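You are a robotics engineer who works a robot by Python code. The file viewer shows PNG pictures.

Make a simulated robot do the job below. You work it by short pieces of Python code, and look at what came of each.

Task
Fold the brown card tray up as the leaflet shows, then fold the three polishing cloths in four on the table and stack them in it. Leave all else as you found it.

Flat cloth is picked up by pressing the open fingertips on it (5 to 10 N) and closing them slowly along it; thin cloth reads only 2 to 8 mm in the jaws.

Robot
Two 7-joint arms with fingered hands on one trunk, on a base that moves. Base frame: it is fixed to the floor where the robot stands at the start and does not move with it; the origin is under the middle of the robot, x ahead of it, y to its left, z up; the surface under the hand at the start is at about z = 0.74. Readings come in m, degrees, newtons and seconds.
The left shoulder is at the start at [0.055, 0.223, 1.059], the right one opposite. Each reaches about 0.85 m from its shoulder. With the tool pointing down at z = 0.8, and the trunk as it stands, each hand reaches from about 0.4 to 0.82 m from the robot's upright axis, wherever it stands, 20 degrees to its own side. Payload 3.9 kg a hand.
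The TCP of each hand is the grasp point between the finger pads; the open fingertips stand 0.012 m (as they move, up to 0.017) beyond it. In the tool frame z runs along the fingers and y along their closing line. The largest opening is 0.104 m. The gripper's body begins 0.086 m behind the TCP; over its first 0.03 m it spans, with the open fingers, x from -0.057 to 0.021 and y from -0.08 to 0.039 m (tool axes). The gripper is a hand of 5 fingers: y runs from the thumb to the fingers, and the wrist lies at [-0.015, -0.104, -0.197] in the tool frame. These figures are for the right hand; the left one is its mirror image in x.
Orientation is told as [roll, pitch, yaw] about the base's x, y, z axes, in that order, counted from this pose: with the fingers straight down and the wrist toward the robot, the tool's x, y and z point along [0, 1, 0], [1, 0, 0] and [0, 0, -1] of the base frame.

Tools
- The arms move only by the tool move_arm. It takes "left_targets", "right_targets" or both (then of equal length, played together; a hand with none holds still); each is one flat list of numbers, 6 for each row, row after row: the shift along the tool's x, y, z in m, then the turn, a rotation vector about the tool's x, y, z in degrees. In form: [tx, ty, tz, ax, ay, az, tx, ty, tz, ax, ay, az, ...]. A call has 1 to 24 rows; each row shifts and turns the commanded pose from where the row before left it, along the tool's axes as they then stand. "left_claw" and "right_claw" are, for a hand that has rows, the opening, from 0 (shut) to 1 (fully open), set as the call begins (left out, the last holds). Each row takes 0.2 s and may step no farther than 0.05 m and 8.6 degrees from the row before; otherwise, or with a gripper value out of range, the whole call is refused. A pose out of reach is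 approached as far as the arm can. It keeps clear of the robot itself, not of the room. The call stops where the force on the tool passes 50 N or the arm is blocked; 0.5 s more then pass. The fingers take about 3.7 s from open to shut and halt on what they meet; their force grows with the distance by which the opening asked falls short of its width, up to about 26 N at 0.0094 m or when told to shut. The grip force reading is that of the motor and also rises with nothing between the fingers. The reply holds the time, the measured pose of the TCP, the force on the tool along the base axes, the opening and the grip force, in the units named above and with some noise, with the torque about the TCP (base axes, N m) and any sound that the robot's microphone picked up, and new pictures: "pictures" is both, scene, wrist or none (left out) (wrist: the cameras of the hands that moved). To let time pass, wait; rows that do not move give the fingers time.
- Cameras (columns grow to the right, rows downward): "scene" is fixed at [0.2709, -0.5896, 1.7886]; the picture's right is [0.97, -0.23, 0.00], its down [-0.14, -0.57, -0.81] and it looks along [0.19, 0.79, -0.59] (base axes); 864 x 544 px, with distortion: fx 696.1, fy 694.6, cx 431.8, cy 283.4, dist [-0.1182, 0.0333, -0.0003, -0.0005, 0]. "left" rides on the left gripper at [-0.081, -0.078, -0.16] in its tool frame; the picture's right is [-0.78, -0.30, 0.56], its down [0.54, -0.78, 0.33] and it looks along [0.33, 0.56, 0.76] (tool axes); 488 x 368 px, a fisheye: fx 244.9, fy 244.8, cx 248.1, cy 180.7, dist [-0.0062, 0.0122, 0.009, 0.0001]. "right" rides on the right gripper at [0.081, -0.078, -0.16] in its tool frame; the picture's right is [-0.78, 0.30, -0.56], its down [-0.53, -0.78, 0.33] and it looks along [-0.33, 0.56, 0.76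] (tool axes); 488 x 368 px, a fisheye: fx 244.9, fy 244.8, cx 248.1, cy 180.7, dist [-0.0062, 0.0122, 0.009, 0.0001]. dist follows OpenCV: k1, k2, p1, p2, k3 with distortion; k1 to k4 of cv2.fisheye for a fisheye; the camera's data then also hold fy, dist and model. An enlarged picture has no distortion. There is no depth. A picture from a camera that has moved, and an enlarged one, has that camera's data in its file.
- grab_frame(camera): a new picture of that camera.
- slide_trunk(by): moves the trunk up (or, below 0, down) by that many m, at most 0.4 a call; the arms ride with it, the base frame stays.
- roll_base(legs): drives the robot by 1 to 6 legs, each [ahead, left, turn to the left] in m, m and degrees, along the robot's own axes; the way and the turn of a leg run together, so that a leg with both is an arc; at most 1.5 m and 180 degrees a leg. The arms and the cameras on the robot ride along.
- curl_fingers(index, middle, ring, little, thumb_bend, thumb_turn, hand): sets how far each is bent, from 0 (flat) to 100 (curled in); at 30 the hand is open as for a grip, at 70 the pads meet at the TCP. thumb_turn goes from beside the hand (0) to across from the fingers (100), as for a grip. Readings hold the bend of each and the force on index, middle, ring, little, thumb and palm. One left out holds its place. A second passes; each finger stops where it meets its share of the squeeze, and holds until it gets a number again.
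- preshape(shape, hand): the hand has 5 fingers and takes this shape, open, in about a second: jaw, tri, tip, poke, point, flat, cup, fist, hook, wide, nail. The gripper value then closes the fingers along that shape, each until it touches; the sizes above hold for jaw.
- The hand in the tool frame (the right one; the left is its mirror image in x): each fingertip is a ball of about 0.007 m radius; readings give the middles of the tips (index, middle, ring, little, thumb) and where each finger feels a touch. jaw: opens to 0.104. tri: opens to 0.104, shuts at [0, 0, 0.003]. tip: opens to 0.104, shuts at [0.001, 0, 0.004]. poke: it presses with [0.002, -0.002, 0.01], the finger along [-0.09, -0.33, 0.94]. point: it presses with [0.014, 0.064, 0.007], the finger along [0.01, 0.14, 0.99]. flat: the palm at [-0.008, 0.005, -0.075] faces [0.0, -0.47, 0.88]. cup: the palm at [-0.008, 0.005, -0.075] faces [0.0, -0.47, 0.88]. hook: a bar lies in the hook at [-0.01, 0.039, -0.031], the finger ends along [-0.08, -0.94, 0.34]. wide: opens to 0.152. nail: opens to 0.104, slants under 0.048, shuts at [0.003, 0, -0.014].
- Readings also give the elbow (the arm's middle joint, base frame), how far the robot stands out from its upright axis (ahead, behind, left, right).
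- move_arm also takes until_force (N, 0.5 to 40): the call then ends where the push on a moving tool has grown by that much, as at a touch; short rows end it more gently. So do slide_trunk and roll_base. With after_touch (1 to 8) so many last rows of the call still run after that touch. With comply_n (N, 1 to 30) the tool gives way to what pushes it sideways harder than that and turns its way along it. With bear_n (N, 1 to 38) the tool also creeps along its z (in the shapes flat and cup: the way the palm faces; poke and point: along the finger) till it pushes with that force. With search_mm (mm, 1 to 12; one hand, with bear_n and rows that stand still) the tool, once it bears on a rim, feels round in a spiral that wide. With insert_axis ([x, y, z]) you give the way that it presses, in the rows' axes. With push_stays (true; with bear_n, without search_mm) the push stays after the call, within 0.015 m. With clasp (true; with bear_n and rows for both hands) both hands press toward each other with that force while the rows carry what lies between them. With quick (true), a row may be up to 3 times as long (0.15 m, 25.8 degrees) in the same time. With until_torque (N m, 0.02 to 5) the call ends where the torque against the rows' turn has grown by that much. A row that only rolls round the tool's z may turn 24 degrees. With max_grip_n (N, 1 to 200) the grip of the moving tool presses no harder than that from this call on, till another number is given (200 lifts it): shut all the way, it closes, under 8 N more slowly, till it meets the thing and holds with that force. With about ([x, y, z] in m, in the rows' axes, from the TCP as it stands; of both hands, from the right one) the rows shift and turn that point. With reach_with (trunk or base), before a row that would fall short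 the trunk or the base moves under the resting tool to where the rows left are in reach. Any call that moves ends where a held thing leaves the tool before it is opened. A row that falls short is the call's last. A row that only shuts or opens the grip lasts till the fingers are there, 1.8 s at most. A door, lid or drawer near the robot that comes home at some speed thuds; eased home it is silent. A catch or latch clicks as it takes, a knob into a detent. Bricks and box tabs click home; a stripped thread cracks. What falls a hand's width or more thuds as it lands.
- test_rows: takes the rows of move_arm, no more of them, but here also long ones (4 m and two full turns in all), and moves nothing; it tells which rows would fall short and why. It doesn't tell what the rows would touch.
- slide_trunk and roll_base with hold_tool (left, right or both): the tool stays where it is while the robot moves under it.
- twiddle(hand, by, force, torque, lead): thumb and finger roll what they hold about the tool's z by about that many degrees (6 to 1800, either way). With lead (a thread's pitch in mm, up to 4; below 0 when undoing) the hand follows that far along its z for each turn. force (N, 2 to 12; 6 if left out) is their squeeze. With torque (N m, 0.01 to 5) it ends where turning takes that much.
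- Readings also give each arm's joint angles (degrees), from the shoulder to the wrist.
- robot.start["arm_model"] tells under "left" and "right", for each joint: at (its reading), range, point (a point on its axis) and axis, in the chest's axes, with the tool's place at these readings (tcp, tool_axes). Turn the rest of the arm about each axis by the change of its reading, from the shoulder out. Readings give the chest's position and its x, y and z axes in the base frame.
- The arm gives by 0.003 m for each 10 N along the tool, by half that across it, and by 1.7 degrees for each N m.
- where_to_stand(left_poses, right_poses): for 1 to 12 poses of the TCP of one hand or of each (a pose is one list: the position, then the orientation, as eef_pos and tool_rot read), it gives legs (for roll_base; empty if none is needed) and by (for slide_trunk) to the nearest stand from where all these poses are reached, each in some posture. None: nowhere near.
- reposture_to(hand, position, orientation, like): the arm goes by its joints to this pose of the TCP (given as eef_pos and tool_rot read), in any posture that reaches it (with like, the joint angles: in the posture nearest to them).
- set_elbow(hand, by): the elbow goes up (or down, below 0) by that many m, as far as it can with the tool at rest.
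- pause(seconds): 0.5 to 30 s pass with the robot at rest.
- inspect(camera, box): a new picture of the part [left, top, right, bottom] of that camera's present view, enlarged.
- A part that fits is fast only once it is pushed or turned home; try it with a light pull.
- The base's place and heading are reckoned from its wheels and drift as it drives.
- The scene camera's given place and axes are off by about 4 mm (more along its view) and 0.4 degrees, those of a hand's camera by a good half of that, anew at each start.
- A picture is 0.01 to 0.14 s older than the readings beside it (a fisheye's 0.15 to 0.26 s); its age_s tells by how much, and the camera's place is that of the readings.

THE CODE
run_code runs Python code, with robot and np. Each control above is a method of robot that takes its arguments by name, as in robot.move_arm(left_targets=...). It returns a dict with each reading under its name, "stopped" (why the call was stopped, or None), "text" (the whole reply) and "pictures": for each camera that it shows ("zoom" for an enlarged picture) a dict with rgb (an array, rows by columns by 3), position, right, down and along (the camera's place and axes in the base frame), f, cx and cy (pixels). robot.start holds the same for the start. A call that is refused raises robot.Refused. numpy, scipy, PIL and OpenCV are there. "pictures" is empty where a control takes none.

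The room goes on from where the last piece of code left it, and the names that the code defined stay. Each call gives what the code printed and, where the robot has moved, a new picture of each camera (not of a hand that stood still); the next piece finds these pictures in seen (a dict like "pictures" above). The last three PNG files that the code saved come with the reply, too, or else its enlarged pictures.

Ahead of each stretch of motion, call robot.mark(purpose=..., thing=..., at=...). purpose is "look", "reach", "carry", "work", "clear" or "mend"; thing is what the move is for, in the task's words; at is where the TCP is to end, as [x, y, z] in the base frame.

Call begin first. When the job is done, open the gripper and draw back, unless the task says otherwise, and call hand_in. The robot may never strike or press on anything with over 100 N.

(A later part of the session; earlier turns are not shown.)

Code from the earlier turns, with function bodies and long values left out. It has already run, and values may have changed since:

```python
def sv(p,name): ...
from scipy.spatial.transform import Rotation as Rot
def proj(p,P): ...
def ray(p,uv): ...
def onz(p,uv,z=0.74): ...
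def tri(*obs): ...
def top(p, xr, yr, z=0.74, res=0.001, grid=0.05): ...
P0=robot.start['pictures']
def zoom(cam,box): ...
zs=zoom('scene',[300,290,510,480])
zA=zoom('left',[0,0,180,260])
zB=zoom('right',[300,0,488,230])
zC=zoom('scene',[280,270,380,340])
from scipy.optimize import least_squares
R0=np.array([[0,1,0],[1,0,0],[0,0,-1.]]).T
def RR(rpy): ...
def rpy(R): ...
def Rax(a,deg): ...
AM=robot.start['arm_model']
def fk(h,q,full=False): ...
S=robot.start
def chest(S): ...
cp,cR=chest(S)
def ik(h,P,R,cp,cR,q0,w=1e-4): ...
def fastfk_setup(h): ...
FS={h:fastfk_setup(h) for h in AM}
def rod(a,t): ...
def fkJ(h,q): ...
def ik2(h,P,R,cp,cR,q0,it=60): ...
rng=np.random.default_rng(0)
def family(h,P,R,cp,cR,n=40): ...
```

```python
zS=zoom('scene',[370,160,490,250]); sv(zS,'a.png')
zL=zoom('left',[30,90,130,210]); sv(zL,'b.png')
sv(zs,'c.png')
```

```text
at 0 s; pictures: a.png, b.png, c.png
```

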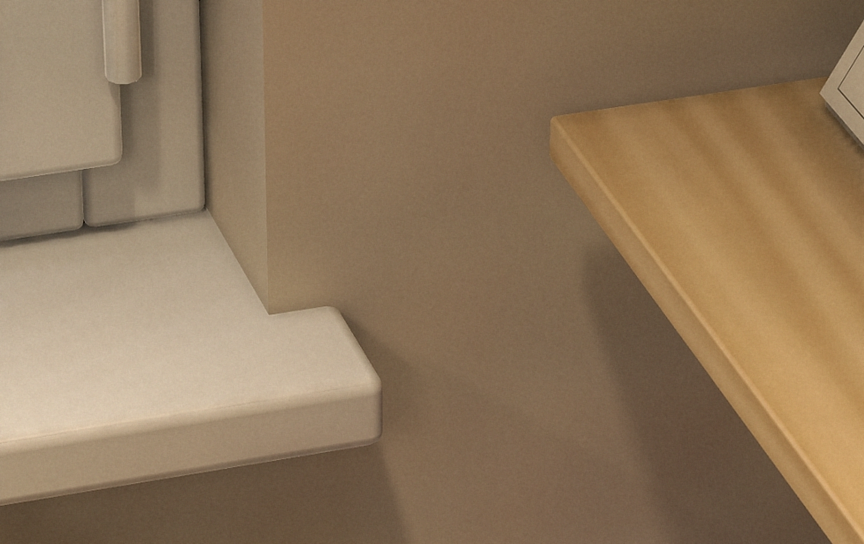

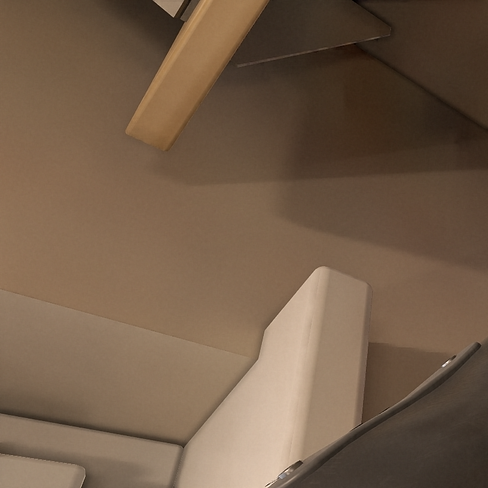

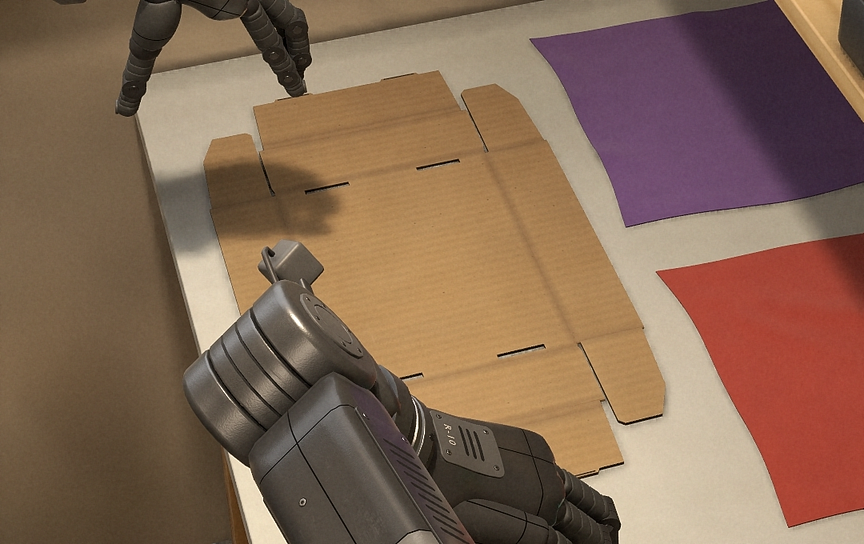

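```python
def m2w(c,r,z=0.743): return np.array([0.66-r*0.0005,0.75-c*0.0005,z])
pairs=[((751,89),(770,116)),((351,675),(369,702)),((539,56),(559,82)),((643,42),(663,66)),((985,190),(1003,214)),((92,251),(111,284)),((917,113),(934,139))]
W=[m2w(*a) for a,b in pairs]; UV=[proj(zs,m2w(*b)) for a,b in pairs]
def adj(p,x):
    q=dict(p); Rm=Rot.from_rotvec(x[3:]).as_matrix(); q['position']=np.array(p['position'])+x[:3]
    for k in ['right','down','along']: q[k]=Rm@np.array(p[k])
    return q
ex=[((553,118),(126,131)),((381,382),(323,266)),((381,440),(371,287)),((269,315),(258,358))]
def f(x):
    q=adj(zs,x); r=[(proj(q,w)-uv)/2 for w,uv in zip(W,UV)]
    e=[tri((adj(zS,x),a),(zL,b))[1][0]/0.002 for a,b in ex]
    return np.r_[np.concatenate(r),x[:3]/0.005,x[3:]/np.radians(0.4),e]
s=least_squares(f,np.zeros(6)+1e-5); SC=s.x; print(SC[:3],np.degrees(SC[3:]),s.fun.round(1))
for a,b in ex: print(tri((adj(zS,SC),a),(zL,b)))
print(tri((adj(zS,SC),(562,165)),(zL,(165,151))))
def zoom(cam,box):
    p=robot.inspect(camera=cam,box=[int(b) for b in box])['pictures']['zoom']
    return adj(p,SC) if cam=='scene' else p
def grab(cam):
    p=robot.grab_frame(camera=cam)['pictures'][cam]
    return adj(p,SC) if cam=='scene' else p
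s0=adj(P0['scene'],SC)
print(onz(s0,(697,518),1.06),onz(s0,(0,288),0.975))
```

```text
[ 0.0017  0.0053 -0.0012] [ 0.1465 -0.2991 -0.2966] [ 0.2 -0.3  0.2  0.4 -0.6 -0.1 -1.1 -0.2 -0.2 -0.3  1.2  0.3  0.3 -0.   0.3  1.1 -0.2  0.4 -0.7 -0.7  0.1  0.3  0.   0.1]
(array([0.65  , 0.7616, 1.0651]), [np.float64(0.00029542372692067416), np.float64(0.0002954237269207108)])
(array([0.5771, 0.7325, 0.9776]), [np.float64(0.0005318855835371742), np.float64(0.0005318855835367793)])
(array([0.5771, 0.7339, 0.9517]), [np.float64(3.3013968311348846e-05), np.float64(3.301396831118666e-05)])
(array([0.5452, 0.7856, 0.9813]), [np.float64(0.00025686100209042743), np.float64(0.00025686100209065327)])
(array([0.653 , 0.7637, 1.0467]), [np.float64(0.002476504085896081), np.float64(0.0024765040858958586)])
[ 0.7178 -0.1702  1.06  ] [-0.3201  0.6958  0.975 ]
at 0 s; pictures: none, as the robot has not moved
```

```python
from scipy.spatial.transform import Slerp
ST=dict(robot.start)
def upd(r):
    for k,v in r.items():
        if k not in('pictures','text'): ST[k]=v
    return r
def pose(h): return np.array(ST[h+'_eef_pos'],float),RR(ST[h+'_tool_rot'])
def show(r=None,hs=('left','right'),j=False):
    if r is not None and r.get('stopped'): print('STOPPED:',r['stopped'])
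    if r is not None:
        for l in r['text'].split('\n'):
            if not(l.startswith(('left_','right_','time:','trunk travel','robot x','stands out','chest '))): print('  >',l)
    for h in hs:
        print(h,'t',ST['time'],ST[h+'_eef_pos'],ST[h+'_tool_rot'],'F',ST[h+'_force'],'gap',ST[h+'_finger_gap'],'ff',ST[h+'_finger forces'], *( ['q',ST[h+'_joint angles'],'el',ST[h+'_elbow']] if j else []))
def torows(start,poses):
    P,R=start; rows=[]
    for p,r in poses:
        rows+=list(R.T@(np.array(p)-P))+list(np.degrees(Rot.from_matrix(R.T@r).as_rotvec())); P,R=np.array(p),r
    return [float(x) for x in rows]
def resample(start,wps,n=None,step=0.04,astep=7.5,smooth=False):
    Ps=[start[0]]+[np.array(w[0],float) for w in wps]; Rs=[start[1]]+[w[1] for w in wps]
    c=[0]
    for i in range(1,len(Ps)):
        c.append(c[-1]+max(np.linalg.norm(Ps[i]-Ps[i-1])/step,np.degrees(Rot.from_matrix(Rs[i-1].T@Rs[i]).magnitude())/astep,1e-6))
    if n is None: return max(1,int(np.ceil(c[-1])))
    ts=np.linspace(0,c[-1],n+1)[1:]; ts[-1]=c[-1]
    sl=Slerp(c,Rot.from_matrix(np.array(Rs))); Ps=np.array(Ps)
    return [(np.array([np.interp(t,c,Ps[:,k]) for k in range(3)]),sl(t).as_matrix()) for t in ts]
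def plan(left=None,right=None,step=0.04,astep=7.5,n=None):
    W={h:w for h,w in (('left',left),('right',right)) if w is not None}
    if n is None: n=max(resample(pose(h),w,None,step,astep) for h,w in W.items())
    return {h:resample(pose(h),w,n,step,astep) for h,w in W.items()}
def run(pl,test=False,**kw):
    rows={h:torows(pose(h),p) for h,p in pl.items()}; n=len(next(iter(pl.values())))
    if test:
        r=robot.test_rows(**{h+'_targets':v[:144] for h,v in rows.items()}); print(n,'rows; test:',r['text']); return r
    for i in range(0,n,24):
        r=upd(robot.move_arm(**{h+'_targets':v[6*i:6*i+144] for h,v in rows.items()},**kw))
        if r['stopped']: break
    return r
def go(left=None,right=None,step=0.04,astep=7.5,n=None,test=False,**kw):
    return run(plan(left,right,step,astep,n),test,**kw)
class Fr:
    def __init__(s,c,a): s.c=np.array([c[0],c[1],0.]); s.a=a; s.v=np.array([np.cos(np.radians(a)),np.sin(np.radians(a)),0]); s.u=np.array([-s.v[1],s.v[0],0])
    def w(s,u,v,z): return s.c+u*s.u+v*s.v+np.array([0,0,z])
    def l(s,P): d=np.array(P)-s.c; return np.array([d@s.u,d@s.v,d[2]])
    def R(s,yaw=0,pitch=0,roll=0):  # pitch about tool x (>0 lifts the fingers' side), roll about tool y
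        return RR([0,0,s.a+yaw])@Rax([1,0,0],-pitch)@Rax([0,1,0],roll)
B0=Fr((0.468,0.476),3.8); B=Fr((0.485,0.16),3.8)
print(B.R(0,10)@np.array([0,1,0]))
tests=[('right',B.w(-0.07,-0.125,0.75),B.R(0,10)),('right',B.w(-0.07,0.125,0.75),B.R(0,-10)),('right',B.w(-0.21,0,0.75),B.R(90,10)),('right',B.w(-0.06,0,0.8),B.R(90,0)),('left',B.w(0.05,0,0.755),B.R(-60)),('left',B.w(0.21,0,0.75),B.R(-90,10)),('left',B.w(0.06,0,0.8),B.R(-90,0))]
for off in [(0,0,0),(-0.08,0.04,0),(-0.08,0.04,0.08)]:
    print(off)
    for h,P,R in tests:
        F=[f for f in family(h,P,R,cp+np.array(off),cR,30) if f[0][5]<0 and f[0][2]<20]
        if not F: print('   none');continue
        f=max(F,key=lambda f:f[2]); print('  ',h,P.round(2),f[0].round(),f[1].round(2),round(f[2]))
```

```text
[0.9826 0.0653 0.1736]
(0, 0, 0)
   right [0.36 0.08 0.75] [  19.   -8.  -60.  119.  -34. -100.   42.] [ 0.12 -0.16  0.74] 15
   right [0.61 0.1  0.75] [ 78.  -8. -69.  51.  38. -77.  52.] [ 0.36 -0.16  0.95] 15
   right [ 0.5  -0.05  0.75] [ 65.  33. -61.  86.  98. -66. -56.] [ 0.3  -0.38  0.91] 49
   right [0.49 0.1  0.8 ] [ 94.  12. -94.  80. 106. -52. -34.] [ 0.38 -0.27  1.03] 35
   left [0.48 0.21 0.76] [ 37.  43. -23. 108.  68. -78. -23.] [0.18 0.44 0.85] 36
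   left [0.47 0.37 0.75] [ 88.  68. -99.  75. 141. -69. -98.] [0.19 0.52 1.03] 23
   left [0.48 0.22 0.8 ] [ 57.  49. -40.  96.  94. -84. -52.] [0.23 0.46 0.92] 31
(-0.08, 0.04, 0)
   right [0.36 0.08 0.75] [  86.   12. -104.  115.   26.  -92.  105.] [ 0.29 -0.23  0.98] 23
   none
   right [ 0.5  -0.05  0.75] [ 74.  27. -66.  61. 109. -71. -73.] [ 0.25 -0.32  0.94] 44
   right [0.49 0.1  0.8 ] [ 91.  10. -87.  59. 111. -62. -53.] [ 0.3  -0.22  1.01] 33
   left [0.48 0.21 0.76] [  94.   47. -101.   90.   98.  -39.  -20.] [0.21 0.49 1.03] 46
   left [0.47 0.37 0.75] [ 58.  41. -28.  57.  95. -95. -85.] [0.18 0.47 0.9 ] 20
   left [0.48 0.22 0.8 ] [ 73.  38. -56.  76.  97. -80. -57.] [0.22 0.45 0.95] 35
(-0.08, 0.04, 0.08)
   right [0.36 0.08 0.75] [  82.    9. -114.  106.   19.  -84.  112.] [ 0.28 -0.22  1.04] 31
   none
   right [ 0.5  -0.05  0.75] [ 67.  22. -62.  50. 105. -70. -83.] [ 0.24 -0.29  0.98] 45
   right [0.49 0.1  0.8 ] [ 83.   7. -88.  52. 109. -58. -59.] [ 0.29 -0.2   1.05] 30
   left [0.48 0.21 0.76] [ 66.  43. -73.  83.  82. -47. -25.] [0.19 0.47 1.01] 61
   left [0.47 0.37 0.75] [ 56.  38. -33.  45.  96. -88. -97.] [0.18 0.45 0.97] 27
   left [0.48 0.22 0.8 ] [ 82.  40. -87.  71. 115. -60. -68.] [0.23 0.46 1.06] 49
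at 0 s; pictures: none, as the robot has not moved
```

```python
B=Fr((0.486,0.14),3.8)
P=B.w(-0.07,-0.125,0.83); R=B.R(0,8)
F=[f for f in family('right',P,R,cp,cR,60) if f[0][5]<0 and f[0][2]<20]
F.sort(key=lambda f:f[1][2])
for f in F: print(f[0].round(),f[1].round(2),round(f[2]))
```

```text
[  24.  -17.  -54.  126.  -34. -114.   29.] [ 0.15 -0.11  0.76] 1
[  25.  -16.  -54.  126.  -34. -114.   29.] [ 0.15 -0.12  0.76] 1
[  18.  -21.  -52.  126.  -40. -109.   22.] [ 0.11 -0.09  0.76] 2
[  17.  -22.  -51.  126.  -41. -108.   21.] [ 0.11 -0.09  0.77] 1
[  17.  -22.  -51.  126.  -41. -108.   21.] [ 0.11 -0.09  0.77] 1
[  17.  -22.  -51.  126.  -41. -108.   21.] [ 0.11 -0.09  0.77] 1
[  17.  -22.  -51.  126.  -41. -108.   21.] [ 0.11 -0.09  0.77] 1
[  17.  -22.  -51.  126.  -41. -108.   21.] [ 0.11 -0.09  0.77] 1
[  17.  -22.  -51.  126.  -41. -108.   21.] [ 0.11 -0.09  0.77] 1
[  17.  -22.  -51.  126.  -41. -108.   21.] [ 0.11 -0.09  0.77] 1
[  17.  -22.  -51.  126.  -41. -108.   21.] [ 0.11 -0.09  0.77] 1
[  17.  -22.  -51.  126.  -41. -108.   21.] [ 0.11 -0.09  0.77] 1
[  17.  -22.  -51.  126.  -41. -108.   21.] [ 0.11 -0.09  0.77] 1
[  17.  -22.  -51.  126.  -41. -108.   21.] [ 0.11 -0.09  0.77] 1
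[  17.  -22.  -51.  126.  -41. -108.   21.] [ 0.11 -0.09  0.77] 1
[  84.    5.  -90.  126.   34. -114.  104.] [ 0.37 -0.23  0.98] 1
[  84.    5.  -90.  126.   34. -114.  104.] [ 0.37 -0.23  0.98] 1
[  85.    5.  -90.  126.   34. -114.  104.] [ 0.37 -0.23  0.98] 1
[ 103.    3. -103.  126.   47. -101.  120.] [ 0.38 -0.22  1.08] 14
at 0 s; pictures: none, as the robot has not moved
```

```python
def swivel_scan(h,P,R,cp,cR,q0):
    lo,hi=np.array(AM[h]['range']).T
    q,e,Ps=ik2(h,P,R,cp,cR,q0)
    if e>1e-3: return []
    out=[(q,Ps[3],min((q-lo).min(),(hi-q).min()))]
    for sg in (1,-1):
        qq=q.copy(); prev=None
        for k in range(14):
            J=fkJ(h,qq)[2]; nv=np.linalg.svd(J)[2][-1]
            if prev is None: nv=nv*sg
            elif nv@prev<0: nv=-nv
            prev=nv; qq,e,Ps=ik2(h,P,R,cp,cR,qq+nv*12,20)
            if e>1e-3: break
            out.append((qq.copy(),Ps[3],min((qq-lo).min(),(hi-qq).min())))
    return out
qn=np.array([75,20,-75,90,70,-70,20.])
tests=[('right',B.w(-0.07,-0.125,0.75),B.R(0,10)),('right',B.w(-0.07,-0.08,0.80),B.R(0,10)),('right',B.w(-0.07,0.13,0.75),B.R(0,-10)),('right',B.w(-0.21,0,0.75),B.R(90,10)),('right',B.w(-0.06,0,0.8),B.R(90,0)),('left',B.w(0.05,0,0.755),B.R(-60)),('left',B.w(0.21,0,0.75),B.R(-90,10)),('left',B.w(0.06,0,0.8),B.R(-90,0))]
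for off in [(0,0,0),(0,0,0.06),(0,0,0.12),(-0.04,0,0),(-0.04,0.06,0),(-0.04,0.06,0.06),(0,0.06,0.1)]:
    o=[]
    for h,P,R in tests:
        F=[f for f in swivel_scan(h,P,R,cp+np.array(off),cR,qn) if f[0][5]<0]
        o.append((round(max(f[2] for f in F)),round(max(F,key=lambda f:f[2])[0][3])) if F else None)
    print(off,o)
```

```text
(0, 0, 0) [(20, 122), (24, 119), (19, 54), (55, 86), (38, 82), (36, 108), (39, 78), (47, 97)]
(0, 0, 0.06) [(23, 116), (24, 115), (17, 47), (55, 80), (38, 78), (40, 104), (40, 72), (50, 94)]
(0, 0, 0.12) [(29, 108), (25, 109), (13, 36), (54, 72), (36, 73), (47, 97), (42, 63), (55, 89)]
(-0.04, 0, 0) [(23, 117), (28, 113), (12, 33), (51, 74), (35, 70), (45, 99), (37, 66), (49, 87)]
(-0.04, 0.06, 0) [(18, 126), (22, 122), (24, 49), (48, 74), (44, 76), (44, 100), (41, 75), (52, 88)]
(-0.04, 0.06, 0.06) [(24, 120), (26, 118), (21, 42), (50, 68), (43, 73), (49, 95), (44, 69), (57, 85)]
(0, 0.06, 0.1) [(25, 119), (24, 120), (26, 54), (53, 75), (46, 81), (44, 100), (48, 75), (51, 93)]
at 0 s; pictures: none, as the robot has not moved
```

```python
P=B.w(-0.07,-0.115,0.82); R=B.R(0,8)
F=[f for f in swivel_scan('right',P,R,cp,cR,qn) if f[0][5]<0]
f=max(F,key=lambda f:f[2]); print(f)
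robot.mark(purpose='reach',thing='brown card tray',at=[float(x) for x in P])
try:
    r=upd(robot.reposture_to(hand='right',position=[float(x) for x in P],orientation=[float(x) for x in rpy(R)],like=[float(x) for x in f[0]])); show(r,j=True)
    r=upd(robot.preshape(shape='nail',hand='right')); print(r['text'])
except robot.Refused as e: print('refused',e)
```

```text
(array([ 112.2747,    0.0185, -110.9596,  124.4844,   51.0067,  -90.5659,  126.8372]), array([ 0.3753, -0.2045,  1.1269]), np.float64(19.515560197719097))
left t 5.6 [0.3319, 0.5055, 0.9137] [-0.1, 0.0, 0.0] F [-0.1, 0.1, -0.1] gap 0.1036 ff [0.0, 0.0, 0.1, 0.0, 0.0, 0.0] q [-21.3, 60.1, 65.2, 120.9, 78.0, -91.6, 3.3] el [-0.012, 0.516, 0.927]
right t 5.6 [0.3761, 0.0629, 0.8201] [0.0, -7.8, 4.1] F [-0.1, 0.4, -0.1] gap 0.1036 ff [0.0, 0.0, 0.0, 0.1, 0.1, 0.0] q [109.3, 1.6, -108.8, 124.9, 49.3, -93.0, 124.3] el [0.379, -0.214, 1.111]
time: 6.5
left_eef_pos: [0.3319, 0.5055, 0.9137]
left_tool_rot: [-0.1, 0.0, 0.0]
left_force: [0.1, 0.1, -0.3]
left_torque: [-0.02, -0.02, -0.01]
left_finger_gap: 0.1036
left_gripper_force: 0.1
left_shape: jaw
left_bend: [30.0, 30.0, 30.0, 30.0, 30.0, 97.0]
left_finger forces: [0.0, 0.0, 0.0, 0.0, 0.0, 0.1]
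left_fingertips: [[-0.0054, 0.0578, 0.0029], [0.0109, 0.0588, 0.004], [0.0273, 0.0597, -0.0002], [0.0439, 0.0571, -0.0193], [0.0002, -0.0593, 0.0021]]
left_joint angles: [-21.3, 60.1, 65.2, 120.9, 78.0, -91.6, 3.3]
left_elbow: [-0.012, 0.516, 0.927]
right_eef_pos: [0.3761, 0.0628, 0.8201]
right_tool_rot: [0.0, -7.9, 4.0]
right_force: [-0.1, 0.4, 0.0]
right_torque: [-0.05, -0.01, -0.04]
right_finger_gap: 0.1033
right_gripper_force: 0.2
right_shape: nail
right_bend: [31.0, 92.0, 94.0, 92.0, 30.0, 97.0]
right_finger forces: [0.1, 0.0, 0.0, 0.0, 0.1, 0.1]
right_fingertips: [[0.0012, 0.0581, 0.0027], [-0.0094, -0.0039, -0.0459], [-0.0234, -0.0069, -0.0533], [-0.0368, -0.0097, -0.056], [-0.0001, -0.0594, 0.0019]]
right_joint angles: [109.3, 1.7, -108.8, 124.9, 49.3, -93.0, 124.3]
right_elbow: [0.379, -0.214, 1.111]
trunk travel left (down, up): [-0.182, 0.209]
robot x, y, heading: [0.0027, -0.0011, 0.1]
stands out: [0.45, 0.42, 0.58, 0.29]
chest position: [0.0157, 0.0026, 1.0644]
chest axes: [[0.9877, -0.0004, -0.1564], [0.0, 1.0, -0.0024], [0.1564, 0.0024, 0.9877]]
at 7 s; pictures: scene, right
```

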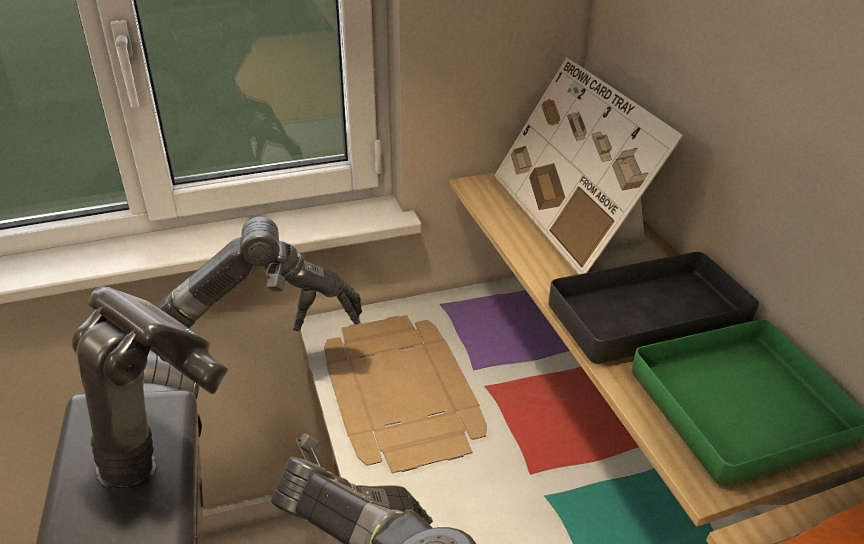

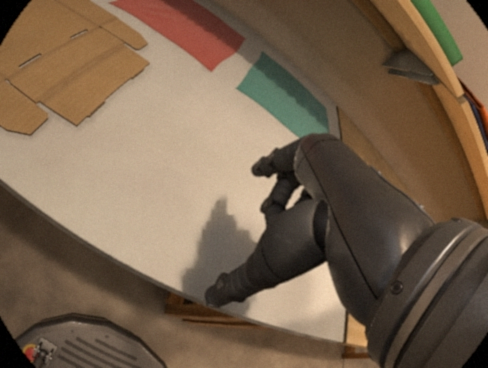

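```python
def L(P): return [float(x) for x in P]
Pt=B0.w(0.055,-0.012,0.755); Rh=B0.R(-60)
pl=plan(left=[(Pt+[-0.02,-0.004,0.06],B0.R(-52)),(Pt+[0,0,0.018],Rh)],right=[pose('right')],step=0.03,astep=5.5)
run(pl,test=True)
robot.mark(purpose='reach',thing='brown card tray',at=L(Pt))
r=run(pl,left_claw=0.35,right_claw=0.36); show(r,j=True)
r=go(left=[(Pt-[0,0,0.008],Rh)],step=0.004,until_force=4); show(r)
print(ST['left_fingertips'],ST['right_fingertips'],ST['right_bend'])
```

```text
11 rows; test: every row is in reach
left fingertips at the last pose, as now bent (base frame): [[0.479, 0.478, 0.771], [0.494, 0.486, 0.77], [0.508, 0.495, 0.775], [0.519, 0.506, 0.794], [0.419, 0.578, 0.773]]
right fingertips at the last pose, as now bent (base frame): [[0.434, 0.067, 0.825], [0.366, 0.053, 0.865], [0.363, 0.038, 0.872], [0.362, 0.025, 0.874], [0.318, 0.059, 0.81]]
  > left joints allow a turn about the tool's z of: [50.0, -80.0]
  > right joints allow a turn about the tool's z of: [60.0, -90.0]
left t 10.1 [0.4524, 0.5293, 0.774] [-0.1, 0.0, -56.3] F [0.2, 0.3, 0.0] gap 0.0352 ff [0.0, 0.0, 0.0, 0.0, 0.1, 0.0] q [-44.1, 106.5, 21.1, 70.4, 154.7, -57.6, -92.6] el [0.146, 0.535, 1.103]
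right t 10.1 [0.3765, 0.0628, 0.8199] [0.0, -7.8, 4.1] F [-0.3, 0.4, 0.1] gap 0.0375 ff [0.0, 0.1, 0.0, 0.0, 0.0, 0.0] q [109.4, 1.7, -108.8, 125.0, 49.4, -93.1, 124.4] el [0.379, -0.214, 1.111]
STOPPED: stopped in row 7 (left hand): the force on the tool changed by as much as was asked; the commanded pose now lies on the row's line, as far along as the tool got
  > left joints allow a turn about the tool's z of: [30.0, -80.0]
  > stopped in row 7 (left hand): the force on the tool changed by as much as was asked; the commanded pose now lies on the row's line, as far along as the tool got
left t 12.0 [0.4516, 0.5307, 0.755] [-0.1, 0.0, -56.3] F [-0.1, 0.3, 0.3] gap 0.0366 ff [0.1, 0.0, 0.1, 0.1, 0.3, 0.1]
right t 12.0 [0.3764, 0.063, 0.8197] [0.0, -7.8, 4.1] F [-0.1, 0.3, -0.3] gap 0.0375 ff [0.0, 0.1, 0.0, 0.1, 0.0, 0.1]
[[-0.0063, 0.0253, 0.0036], [0.0111, 0.0253, 0.0038], [0.0268, 0.0261, 0.0001], [0.043, 0.0278, -0.0126], [0.0003, -0.0259, 0.0024]] [[0.0013, 0.026, -0.0141], [-0.0089, -0.0044, -0.047], [-0.0245, -0.0063, -0.0555], [-0.036, -0.0078, -0.0613], [0.0022, -0.0274, -0.0154]] [66.0, 93.0, 95.0, 96.0, 45.0, 100.0]
at 12 s; pictures: scene, right, left
```

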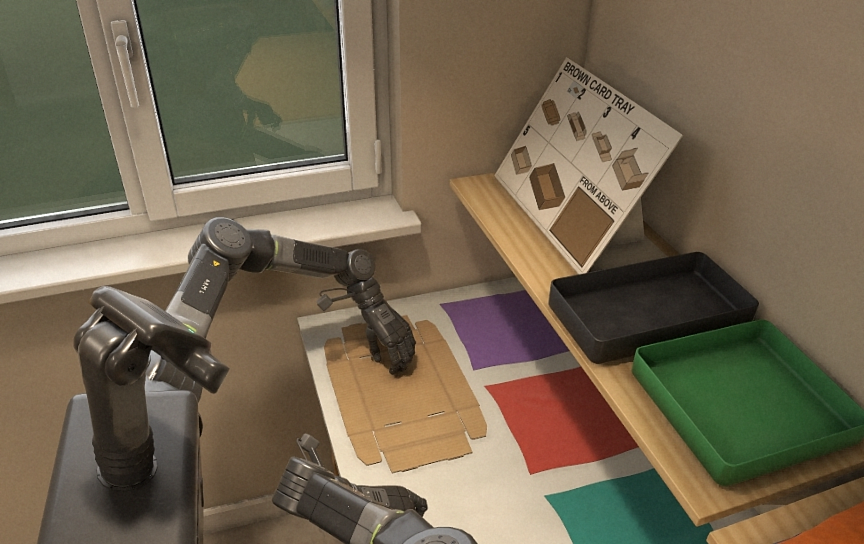

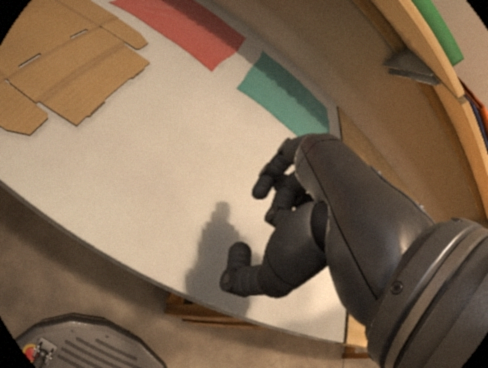

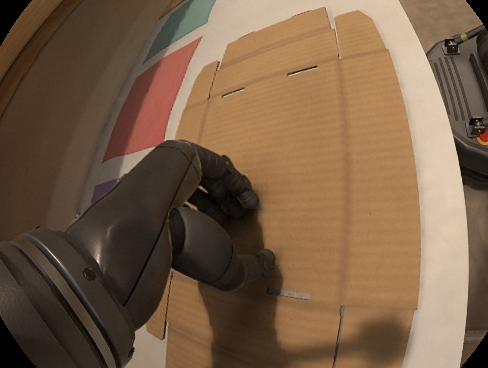

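```python
zn=zoom('right',[190,130,320,310]); sv(zn,'a.png')
P,R=pose('left'); Pe=P+(B.c-B0.c)
pl=plan(left=[(Pe,R)],step=0.022)
pl['left']=[(P,R)]*4+[(P+(Pe-P)*s,R) for s in (0.02,)]+pl['left']
run(pl,test=True)
robot.mark(purpose='carry',thing='brown card tray',at=L(Pe))
r=run(pl,bear_n=8,push_stays=True); show(r,j=True)
```

```text
21 rows; test: every row is in reach
left fingertips at the last pose, as now bent (base frame): [[0.48, 0.17, 0.751], [0.494, 0.179, 0.751], [0.508, 0.188, 0.755], [0.522, 0.195, 0.767], [0.456, 0.216, 0.752]]
  > left joints allow a turn about the tool's z of: [70.0, -10.0]
left t 16.7 [0.4715, 0.1946, 0.755] [0.1, -0.3, -56.2] F [0.5, 2.1, 7.5] gap 0.0378 ff [4.8, 0.1, 0.0, 0.1, 3.1, 0.1] q [-48.8, 139.3, 22.2, 111.2, 144.2, -5.4, -46.8] el [0.279, 0.431, 1.178]
right t 16.7 [0.3764, 0.063, 0.8199] [-0.1, -7.8, 4.1] F [0.0, 0.5, -0.1] gap 0.0375 ff [0.0, 0.0, 0.0, 0.0, 0.0, 0.1] q [109.3, 1.4, -108.8, 124.8, 49.4, -93.1, 124.4] el [0.379, -0.212, 1.111]
at 17 s; pictures: scene, left, a.png
```

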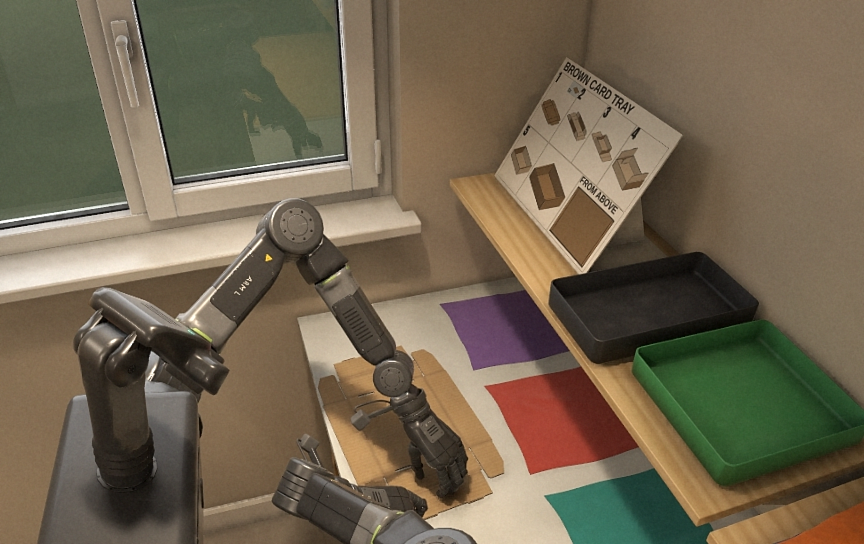

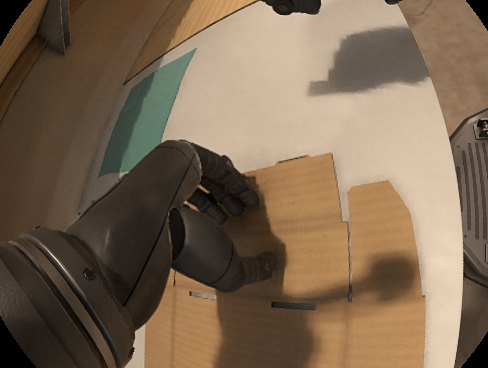

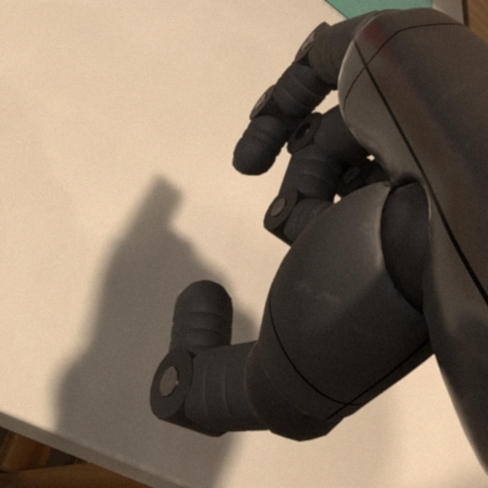

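```python
print(r['text'])
gl=grab('left'); gs=zoom('scene',[300,320,540,540]); gr=grab('right')
top(gl,(0.28,0.68),(0.05,0.65),res=0.0006,z=0.743).save('a.png')
top(gs,(0.28,0.68),(0.05,0.65),res=0.0006,z=0.743).save('b.png')
sv(gr,'c.png')
```

```text
time: 16.7
left_eef_pos: [0.4715, 0.1946, 0.755]
left_tool_rot: [0.1, -0.3, -56.2]
left_force: [0.5, 2.1, 7.5]
left_still pressing with: 8
left_torque: [-0.06, 0.0, 0.0]
left_finger_gap: 0.0378
left_gripper_force: 0.0
left_shape: jaw
left_bend: [55.0, 55.0, 56.0, 56.0, 55.0, 100.0]
left_finger forces: [4.8, 0.1, 0.0, 0.1, 3.1, 0.1]
left_fingertips: [[-0.0053, 0.0256, 0.0032], [0.011, 0.0259, 0.0044], [0.0268, 0.0261, 0.0001], [0.043, 0.0278, -0.0126], [-0.0013, -0.0287, 0.0024]]
left_touch: [[-0.0098, 0.0273, 0.0123], -, -, -, [-0.0057, -0.0302, 0.0121]]
left_joint angles: [-48.8, 139.3, 22.2, 111.2, 144.2, -5.4, -46.8]
left_elbow: [0.279, 0.431, 1.178]
right_eef_pos: [0.3764, 0.063, 0.8199]
right_tool_rot: [-0.1, -7.8, 4.1]
right_force: [0.0, 0.5, -0.1]
right_torque: [-0.05, 0.0, -0.04]
right_finger_gap: 0.0375
right_gripper_force: 0.0
right_shape: nail
right_bend: [66.0, 93.0, 95.0, 96.0, 45.0, 100.0]
right_finger forces: [0.0, 0.0, 0.0, 0.0, 0.0, 0.1]
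right_fingertips: [[0.0013, 0.026, -0.0141], [-0.0089, -0.0044, -0.047], [-0.0245, -0.0063, -0.0555], [-0.036, -0.0078, -0.0613], [0.0022, -0.0274, -0.0154]]
right_joint angles: [109.3, 1.4, -108.8, 124.8, 49.4, -93.1, 124.4]
right_elbow: [0.379, -0.212, 1.111]
left joints allow a turn about the tool's z of: [70.0, -10.0]
trunk travel left (down, up): [-0.182, 0.209]
robot x, y, heading: [0.0027, -0.0011, 0.1]
stands out: [0.54, 0.42, 0.51, 0.29]
chest position: [0.0167, 0.0015, 1.0644]
chest axes: [[0.9876, -0.0002, -0.1573], [0.0, 1.0, -0.0014], [0.1573, 0.0014, 0.9876]]
at 17 s; pictures: a.png, b.png, c.png
```

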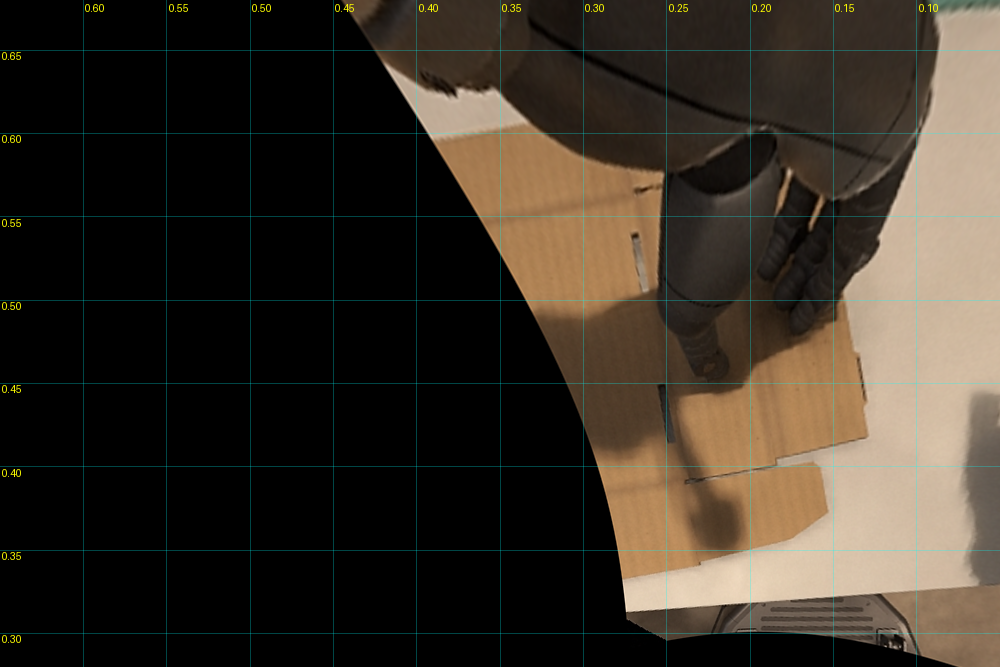

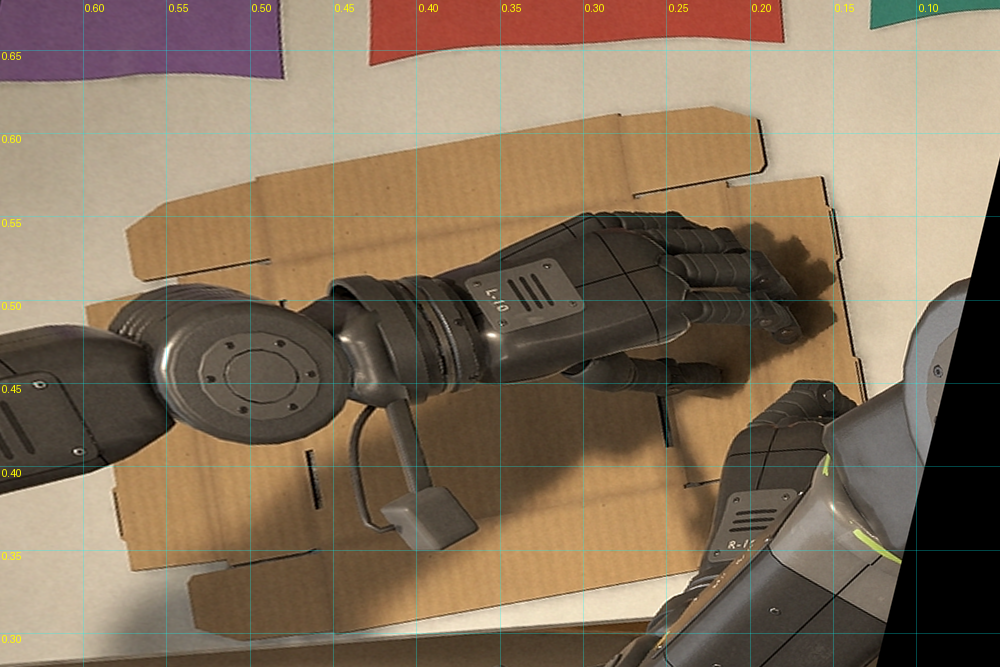

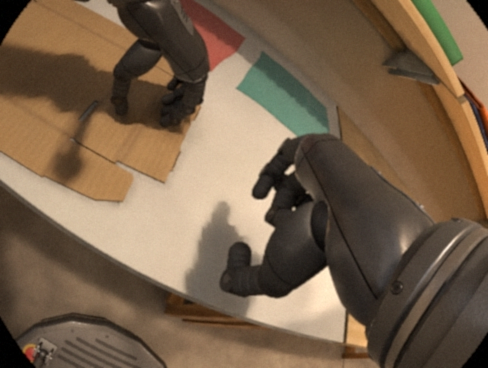

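```python
B1=Fr((0.4565,0.365),10.1)
Rh=B1.R(-62,-5,15); print(Rh@np.array([1,0,0]),rpy(Rh))
tips=np.array(ST['left_fingertips']); print((tips@Rh.T))
Rh=B1.R(-62,-5,-15); print(Rh@np.array([1,0,0]),rpy(Rh)); print((tips@Rh.T))
cp,cR=chest(ST)
B=Fr((0.482,0.15),10)
qL=np.array(ST['left_joint angles'])
for P,R in [(B1.w(0.06,-0.02,0.82),Rh),(B.w(0.06,-0.02,0.756),Rh),(B.w(0.21,0,0.75),B.R(-90,10)),(B.w(0.06,0,0.8),B.R(-90,0)),(np.array([0.66,0.3,0.76]),RR([0,0,0]))]:
    for q0 in (qL,np.array([50,50,-40,85,90,-80,-50.])):
        F=swivel_scan('left',P,R,cp,cR,q0)
        if F: f=max(F,key=lambda f:f[2]); print(P.round(2),f[0].round(),f[1].round(2),round(f[2]))
        else: print(None)
```

```text
[0.774  0.5783 0.2578] [ 15.    5.  -51.9]
[[ 0.0121 -0.0224 -0.0067]
 [ 0.0251 -0.0129 -0.0037]
 [ 0.0368 -0.0049  0.0045]
 [ 0.0485  0.0002  0.0208]
 [-0.0183  0.0223 -0.0001]]
[ 0.7462  0.6138 -0.2578] [-15.    5.  -51.9]
[[ 0.011  -0.0236 -0.0039]
 [ 0.023  -0.014  -0.0093]
 [ 0.036  -0.004  -0.0093]
 [ 0.0524  0.0058 -0.0014]
 [-0.0192  0.0215  0.0005]]
[0.43 0.42 0.82] [-37. 105.  27.  88. 139. -62. -57.] [0.14 0.54 1.11] 25
[0.43 0.42 0.82] [ 84.  81. -80.  88. 121. -72. -47.] [0.12 0.54 1.04] 43
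[0.45 0.21 0.76] [-53. 133.  29. 104. 149. -24. -44.] [0.27 0.45 1.15] 13
[0.45 0.21 0.76] [ 47.  52. -39. 104.  84. -73. -12.] [0.2  0.47 0.9 ] 40
[0.45 0.36 0.75] [ -60.  112.   35.   86.  160.  -53. -105.] [0.18 0.52 1.09] 4
[0.45 0.36 0.75] [ 45.  71. -44.  86. 122. -71. -82.] [0.14 0.53 0.97] 42
[0.47 0.21 0.8 ] [-51. 131.  36. 102. 148. -35. -72.] [0.26 0.46 1.16] 15
[0.47 0.21 0.8 ] [ 64.  56. -55. 102.  98. -71. -44.] [0.22 0.49 0.96] 42
None
[0.66 0.3  0.76] [ 81.  47. -80.  77.  57. -53.  38.] [0.28 0.45 0.99] 62
at 17 s; pictures: none, as the robot has not moved
```

```python
Rh=B1.R(-62,-5,-15); Pt=B1.w(0.065,-0.03,0.759)
robot.mark(purpose='mend',thing='brown card tray',at=L(Pt))
P,R=pose('left')
r=go(left=[(P+[0,0.01,0.03],R),(P+[-0.005,0.05,0.075],R)]); show(r,['left'])
try:
    r=upd(robot.reposture_to(hand='left',position=L(Pt+[0,0,0.065]),orientation=L(rpy(Rh)),like=[50,72,-45,88,110,-80,-45])); show(r,j=True)
except robot.Refused as e: print('refused',e)
```

```text
> left joints allow a turn about the tool's z of: [120.0, -20.0]
left t 17.9 [0.4661, 0.2436, 0.8266] [0.0, -0.1, -56.3] F [-0.4, -0.3, -0.3] gap 0.0352 ff [0.0, 0.1, 0.1, 0.0, 0.0, 0.1]
left t 21.1 [0.4154, 0.4229, 0.8233] [-15.1, 5.1, -52.1] F [-0.3, -0.1, -0.2] gap 0.0352 ff [0.0, 0.0, 0.1, 0.0, 0.1, 0.0] q [48.0, 80.3, -38.2, 90.4, 114.8, -78.2, -43.1] el [0.11, 0.544, 1.016]
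right t 21.1 [0.3766, 0.0628, 0.8199] [0.0, -7.8, 4.1] F [0.1, 0.3, 0.0] gap 0.0375 ff [0.1, 0.0, 0.0, 0.1, 0.1, 0.0] q [109.3, 1.6, -108.9, 124.9, 49.3, -93.0, 124.4] el [0.379, -0.213, 1.112]
at 21 s; pictures: scene, left
```

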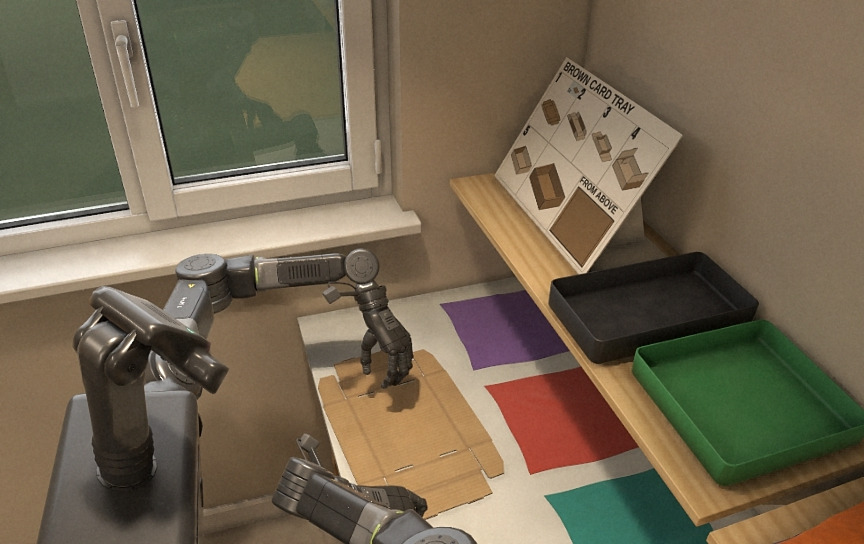

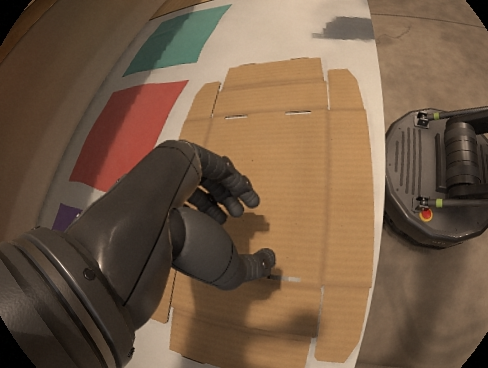

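```python
robot.mark(purpose='reach',thing='brown card tray',at=L(Pt))
r=go(left=[(Pt+[0,0,0.008],Rh)],step=0.025); show(r,['left'])
r=go(left=[(Pt-[0,0,0.006],Rh)],step=0.004,until_force=3); show(r,['left'])
P,R=pose('left'); d=B.c-B1.c; Pe=P+d
robot.mark(purpose='carry',thing='brown card tray',at=L(Pe))
r=run({'left':[(P,R)]*4+[(P+d*s,R) for s in (0.03,0.1,0.18,0.25)]},bear_n=6,push_stays=True,insert_axis=L(R.T@np.array([0,0,-1.]))); show(r,['left'],j=True); print(ST.get('left_touch'))
```

```text
> left joints allow a turn about the tool's z of: [120.0, -210.0]
left t 22.8 [0.4162, 0.4251, 0.7678] [-15.1, 5.1, -52.0] F [-0.7, 0.0, -0.3] gap 0.0352 ff [0.0, 0.1, 0.0, 0.1, 0.1, 0.0]
STOPPED: stopped in row 4 (left hand): the force on the tool changed by as much as was asked; the commanded pose now lies on the row's line, as far along as the tool got
  > left joints allow a turn about the tool's z of: [120.0, -220.0]
  > stopped in row 4 (left hand): the force on the tool changed by as much as was asked; the commanded pose now lies on the row's line, as far along as the tool got
left t 24.2 [0.4161, 0.4234, 0.7606] [-14.8, 4.6, -51.5] F [-0.2, 0.1, -0.2] gap 0.0349 ff [0.0, 0.1, 0.1, 0.1, 0.0, 0.0]
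  > left joints allow a turn about the tool's z of: [140.0, -210.0]
left t 26.3 [0.4235, 0.3717, 0.76] [-14.2, 4.4, -51.2] F [-0.3, 2.6, 7.7] gap 0.0345 ff [0.1, 2.0, 5.6, 0.0, 0.1, 0.0] q [42.3, 75.4, -40.6, 95.3, 108.5, -67.1, -39.0] el [0.12, 0.537, 0.988]
[None, [0.0153, 0.0224, 0.0116], [0.0312, 0.0224, 0.008], None, None]
at 26 s; pictures: scene, left
```

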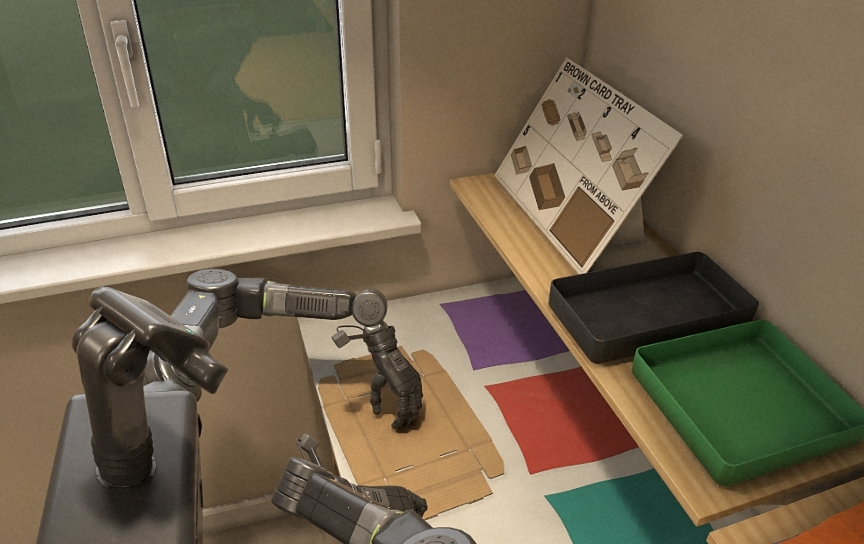

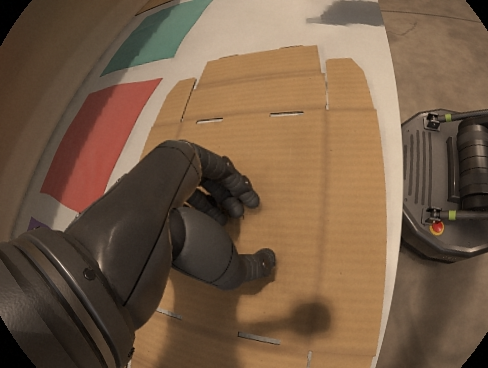

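```python
Rh=B1.R(-80,0,-3); 
Pt=B1.w(0.045,0,0.75)-Rh@np.array([0.011,0.078,0]); Pt[2]=0.75
robot.mark(purpose='mend',thing='brown card tray',at=L(Pt))
P,R=pose('left')
r=go(left=[(P+[0,0.005,0.018],R),(Pt+[0,0,0.03],Rh)],step=0.03,astep=6); show(r,['left'],j=True)
r=upd(robot.curl_fingers(hand='left',index=18,middle=18,ring=18,little=18,thumb_bend=85)); show(r,['left']); print(ST['left_fingertips'],ST['left_bend'])
P,R=pose('left'); print(P+np.array(ST['left_fingertips'])@R.T)
sv(zoom('scene',[330,320,450,440]),'a.png')
```

```text
> left joints allow a turn about the tool's z of: [110.0, -60.0]
left t 27.9 [0.4111, 0.4777, 0.7769] [-3.8, 0.4, -70.1] F [0.1, -0.4, -0.5] gap 0.0357 ff [0.0, 0.1, 0.0, 0.1, 0.0, 0.0] q [39.2, 80.2, -35.2, 80.9, 119.0, -78.5, -78.0] el [0.103, 0.544, 1.009]
left t 29.2 [0.4114, 0.4768, 0.7762] [-3.9, 0.3, -70.2] F [-0.3, -0.1, -0.1] gap 0.0389 ff [0.0, 0.0, 0.1, 0.1, 0.0, 0.1]
[[-0.0082, 0.0722, -0.0045], [0.0111, 0.077, -0.0004], [0.0286, 0.0727, -0.0044], [0.0462, 0.0655, -0.0234], [-0.0068, 0.0181, -0.0113]] [21.0, 19.0, 21.0, 19.0, 99.0, 82.0]
[[0.4285 0.4062 0.7809]
 [0.4479 0.4081 0.7754]
 [0.4632 0.4182 0.7783]
 [0.4785 0.4312 0.7961]
 [0.4119 0.4577 0.7878]]
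at 29 s; pictures: scene, left, a.png
```

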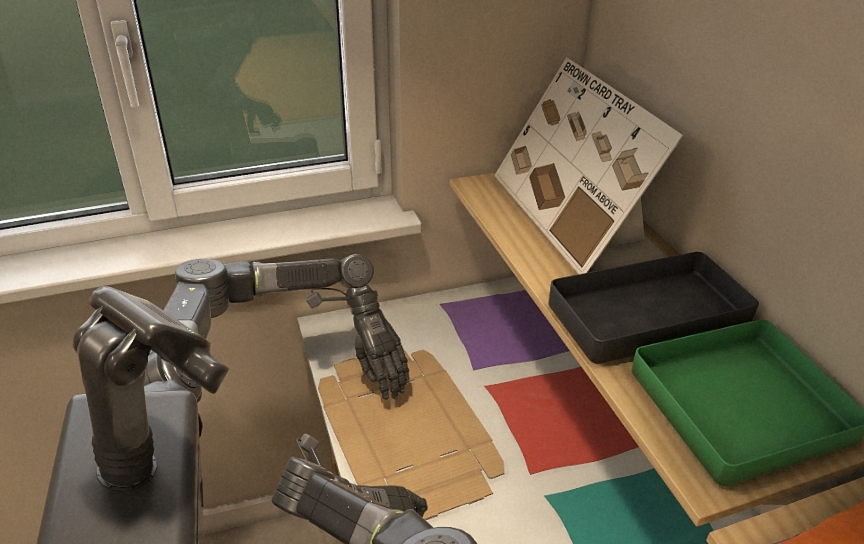

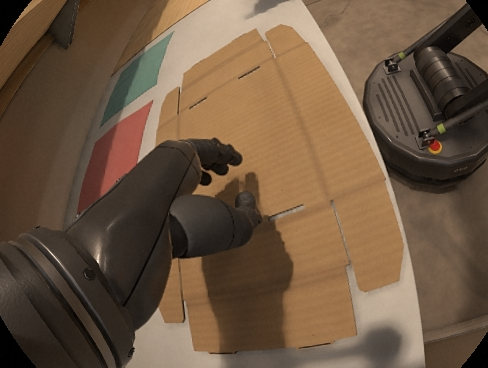

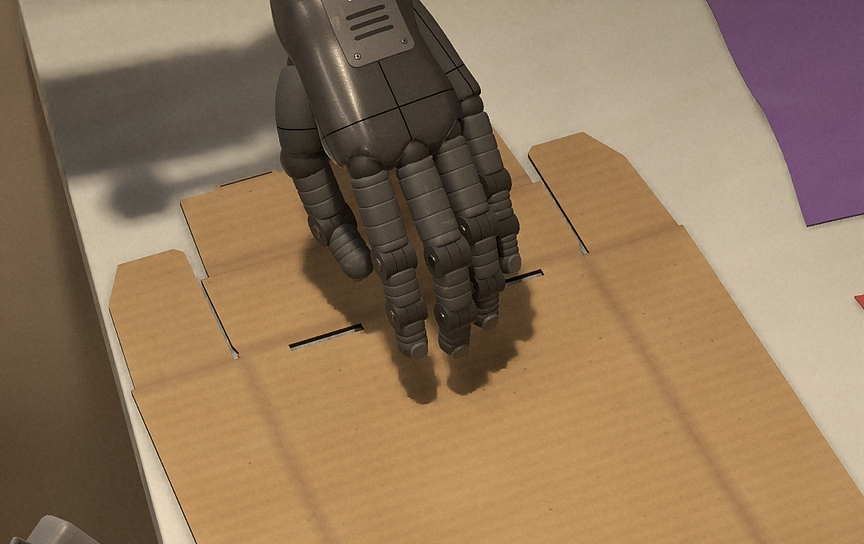

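```python
P,R=pose('left'); Pt=P.copy(); Pt[2]=0.7505
robot.mark(purpose='reach',thing='brown card tray',at=L(Pt))
r=go(left=[(Pt-[0,0,0.006],R)],step=0.005,until_force=3); show(r,['left'])
P,R=pose('left'); d=B.c-B1.c; Pe=P+d
robot.mark(purpose='carry',thing='brown card tray',at=L(Pe))
r=run({'left':[(P,R)]*4+[(P+d*s,R) for s in (0.03,0.09,0.15,0.2)]},bear_n=6,push_stays=True); show(r,['left'],j=True); print(ST.get('left_touch'),ST['left_fingertips'])
```

```text
STOPPED: stopped in row 7 (left hand): the force on the tool changed by as much as was asked; the commanded pose now lies on the row's line, as far along as the tool got
  > left joints allow a turn about the tool's z of: [110.0, -50.0]
  > stopped in row 7 (left hand): the force on the tool changed by as much as was asked; the commanded pose now lies on the row's line, as far along as the tool got
left t 31.4 [0.4118, 0.477, 0.7496] [-3.9, 0.1, -70.1] F [0.2, 0.1, 1.2] gap 0.0442 ff [0.0, 1.4, 0.1, 0.0, 0.0, 0.0]
  > left joints allow a turn about the tool's z of: [120.0, -50.0]
left t 33.5 [0.4168, 0.4343, 0.7496] [-3.8, 0.0, -70.1] F [-0.3, 0.0, 2.5] gap 0.0374 ff [0.0, 3.1, 0.0, 0.0, 0.0, 0.0] q [36.7, 77.5, -35.9, 86.5, 116.2, -72.3, -73.6] el [0.107, 0.54, 0.994]
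[None, [0.0142, 0.0828, 0.006], None, None, None] [[-0.0079, 0.0741, -0.0053], [0.011, 0.0791, 0.0004], [0.0284, 0.0774, -0.0068], [0.0469, 0.0642, -0.0251], [-0.0147, 0.0231, -0.0165]]
at 34 s; pictures: scene, left
```

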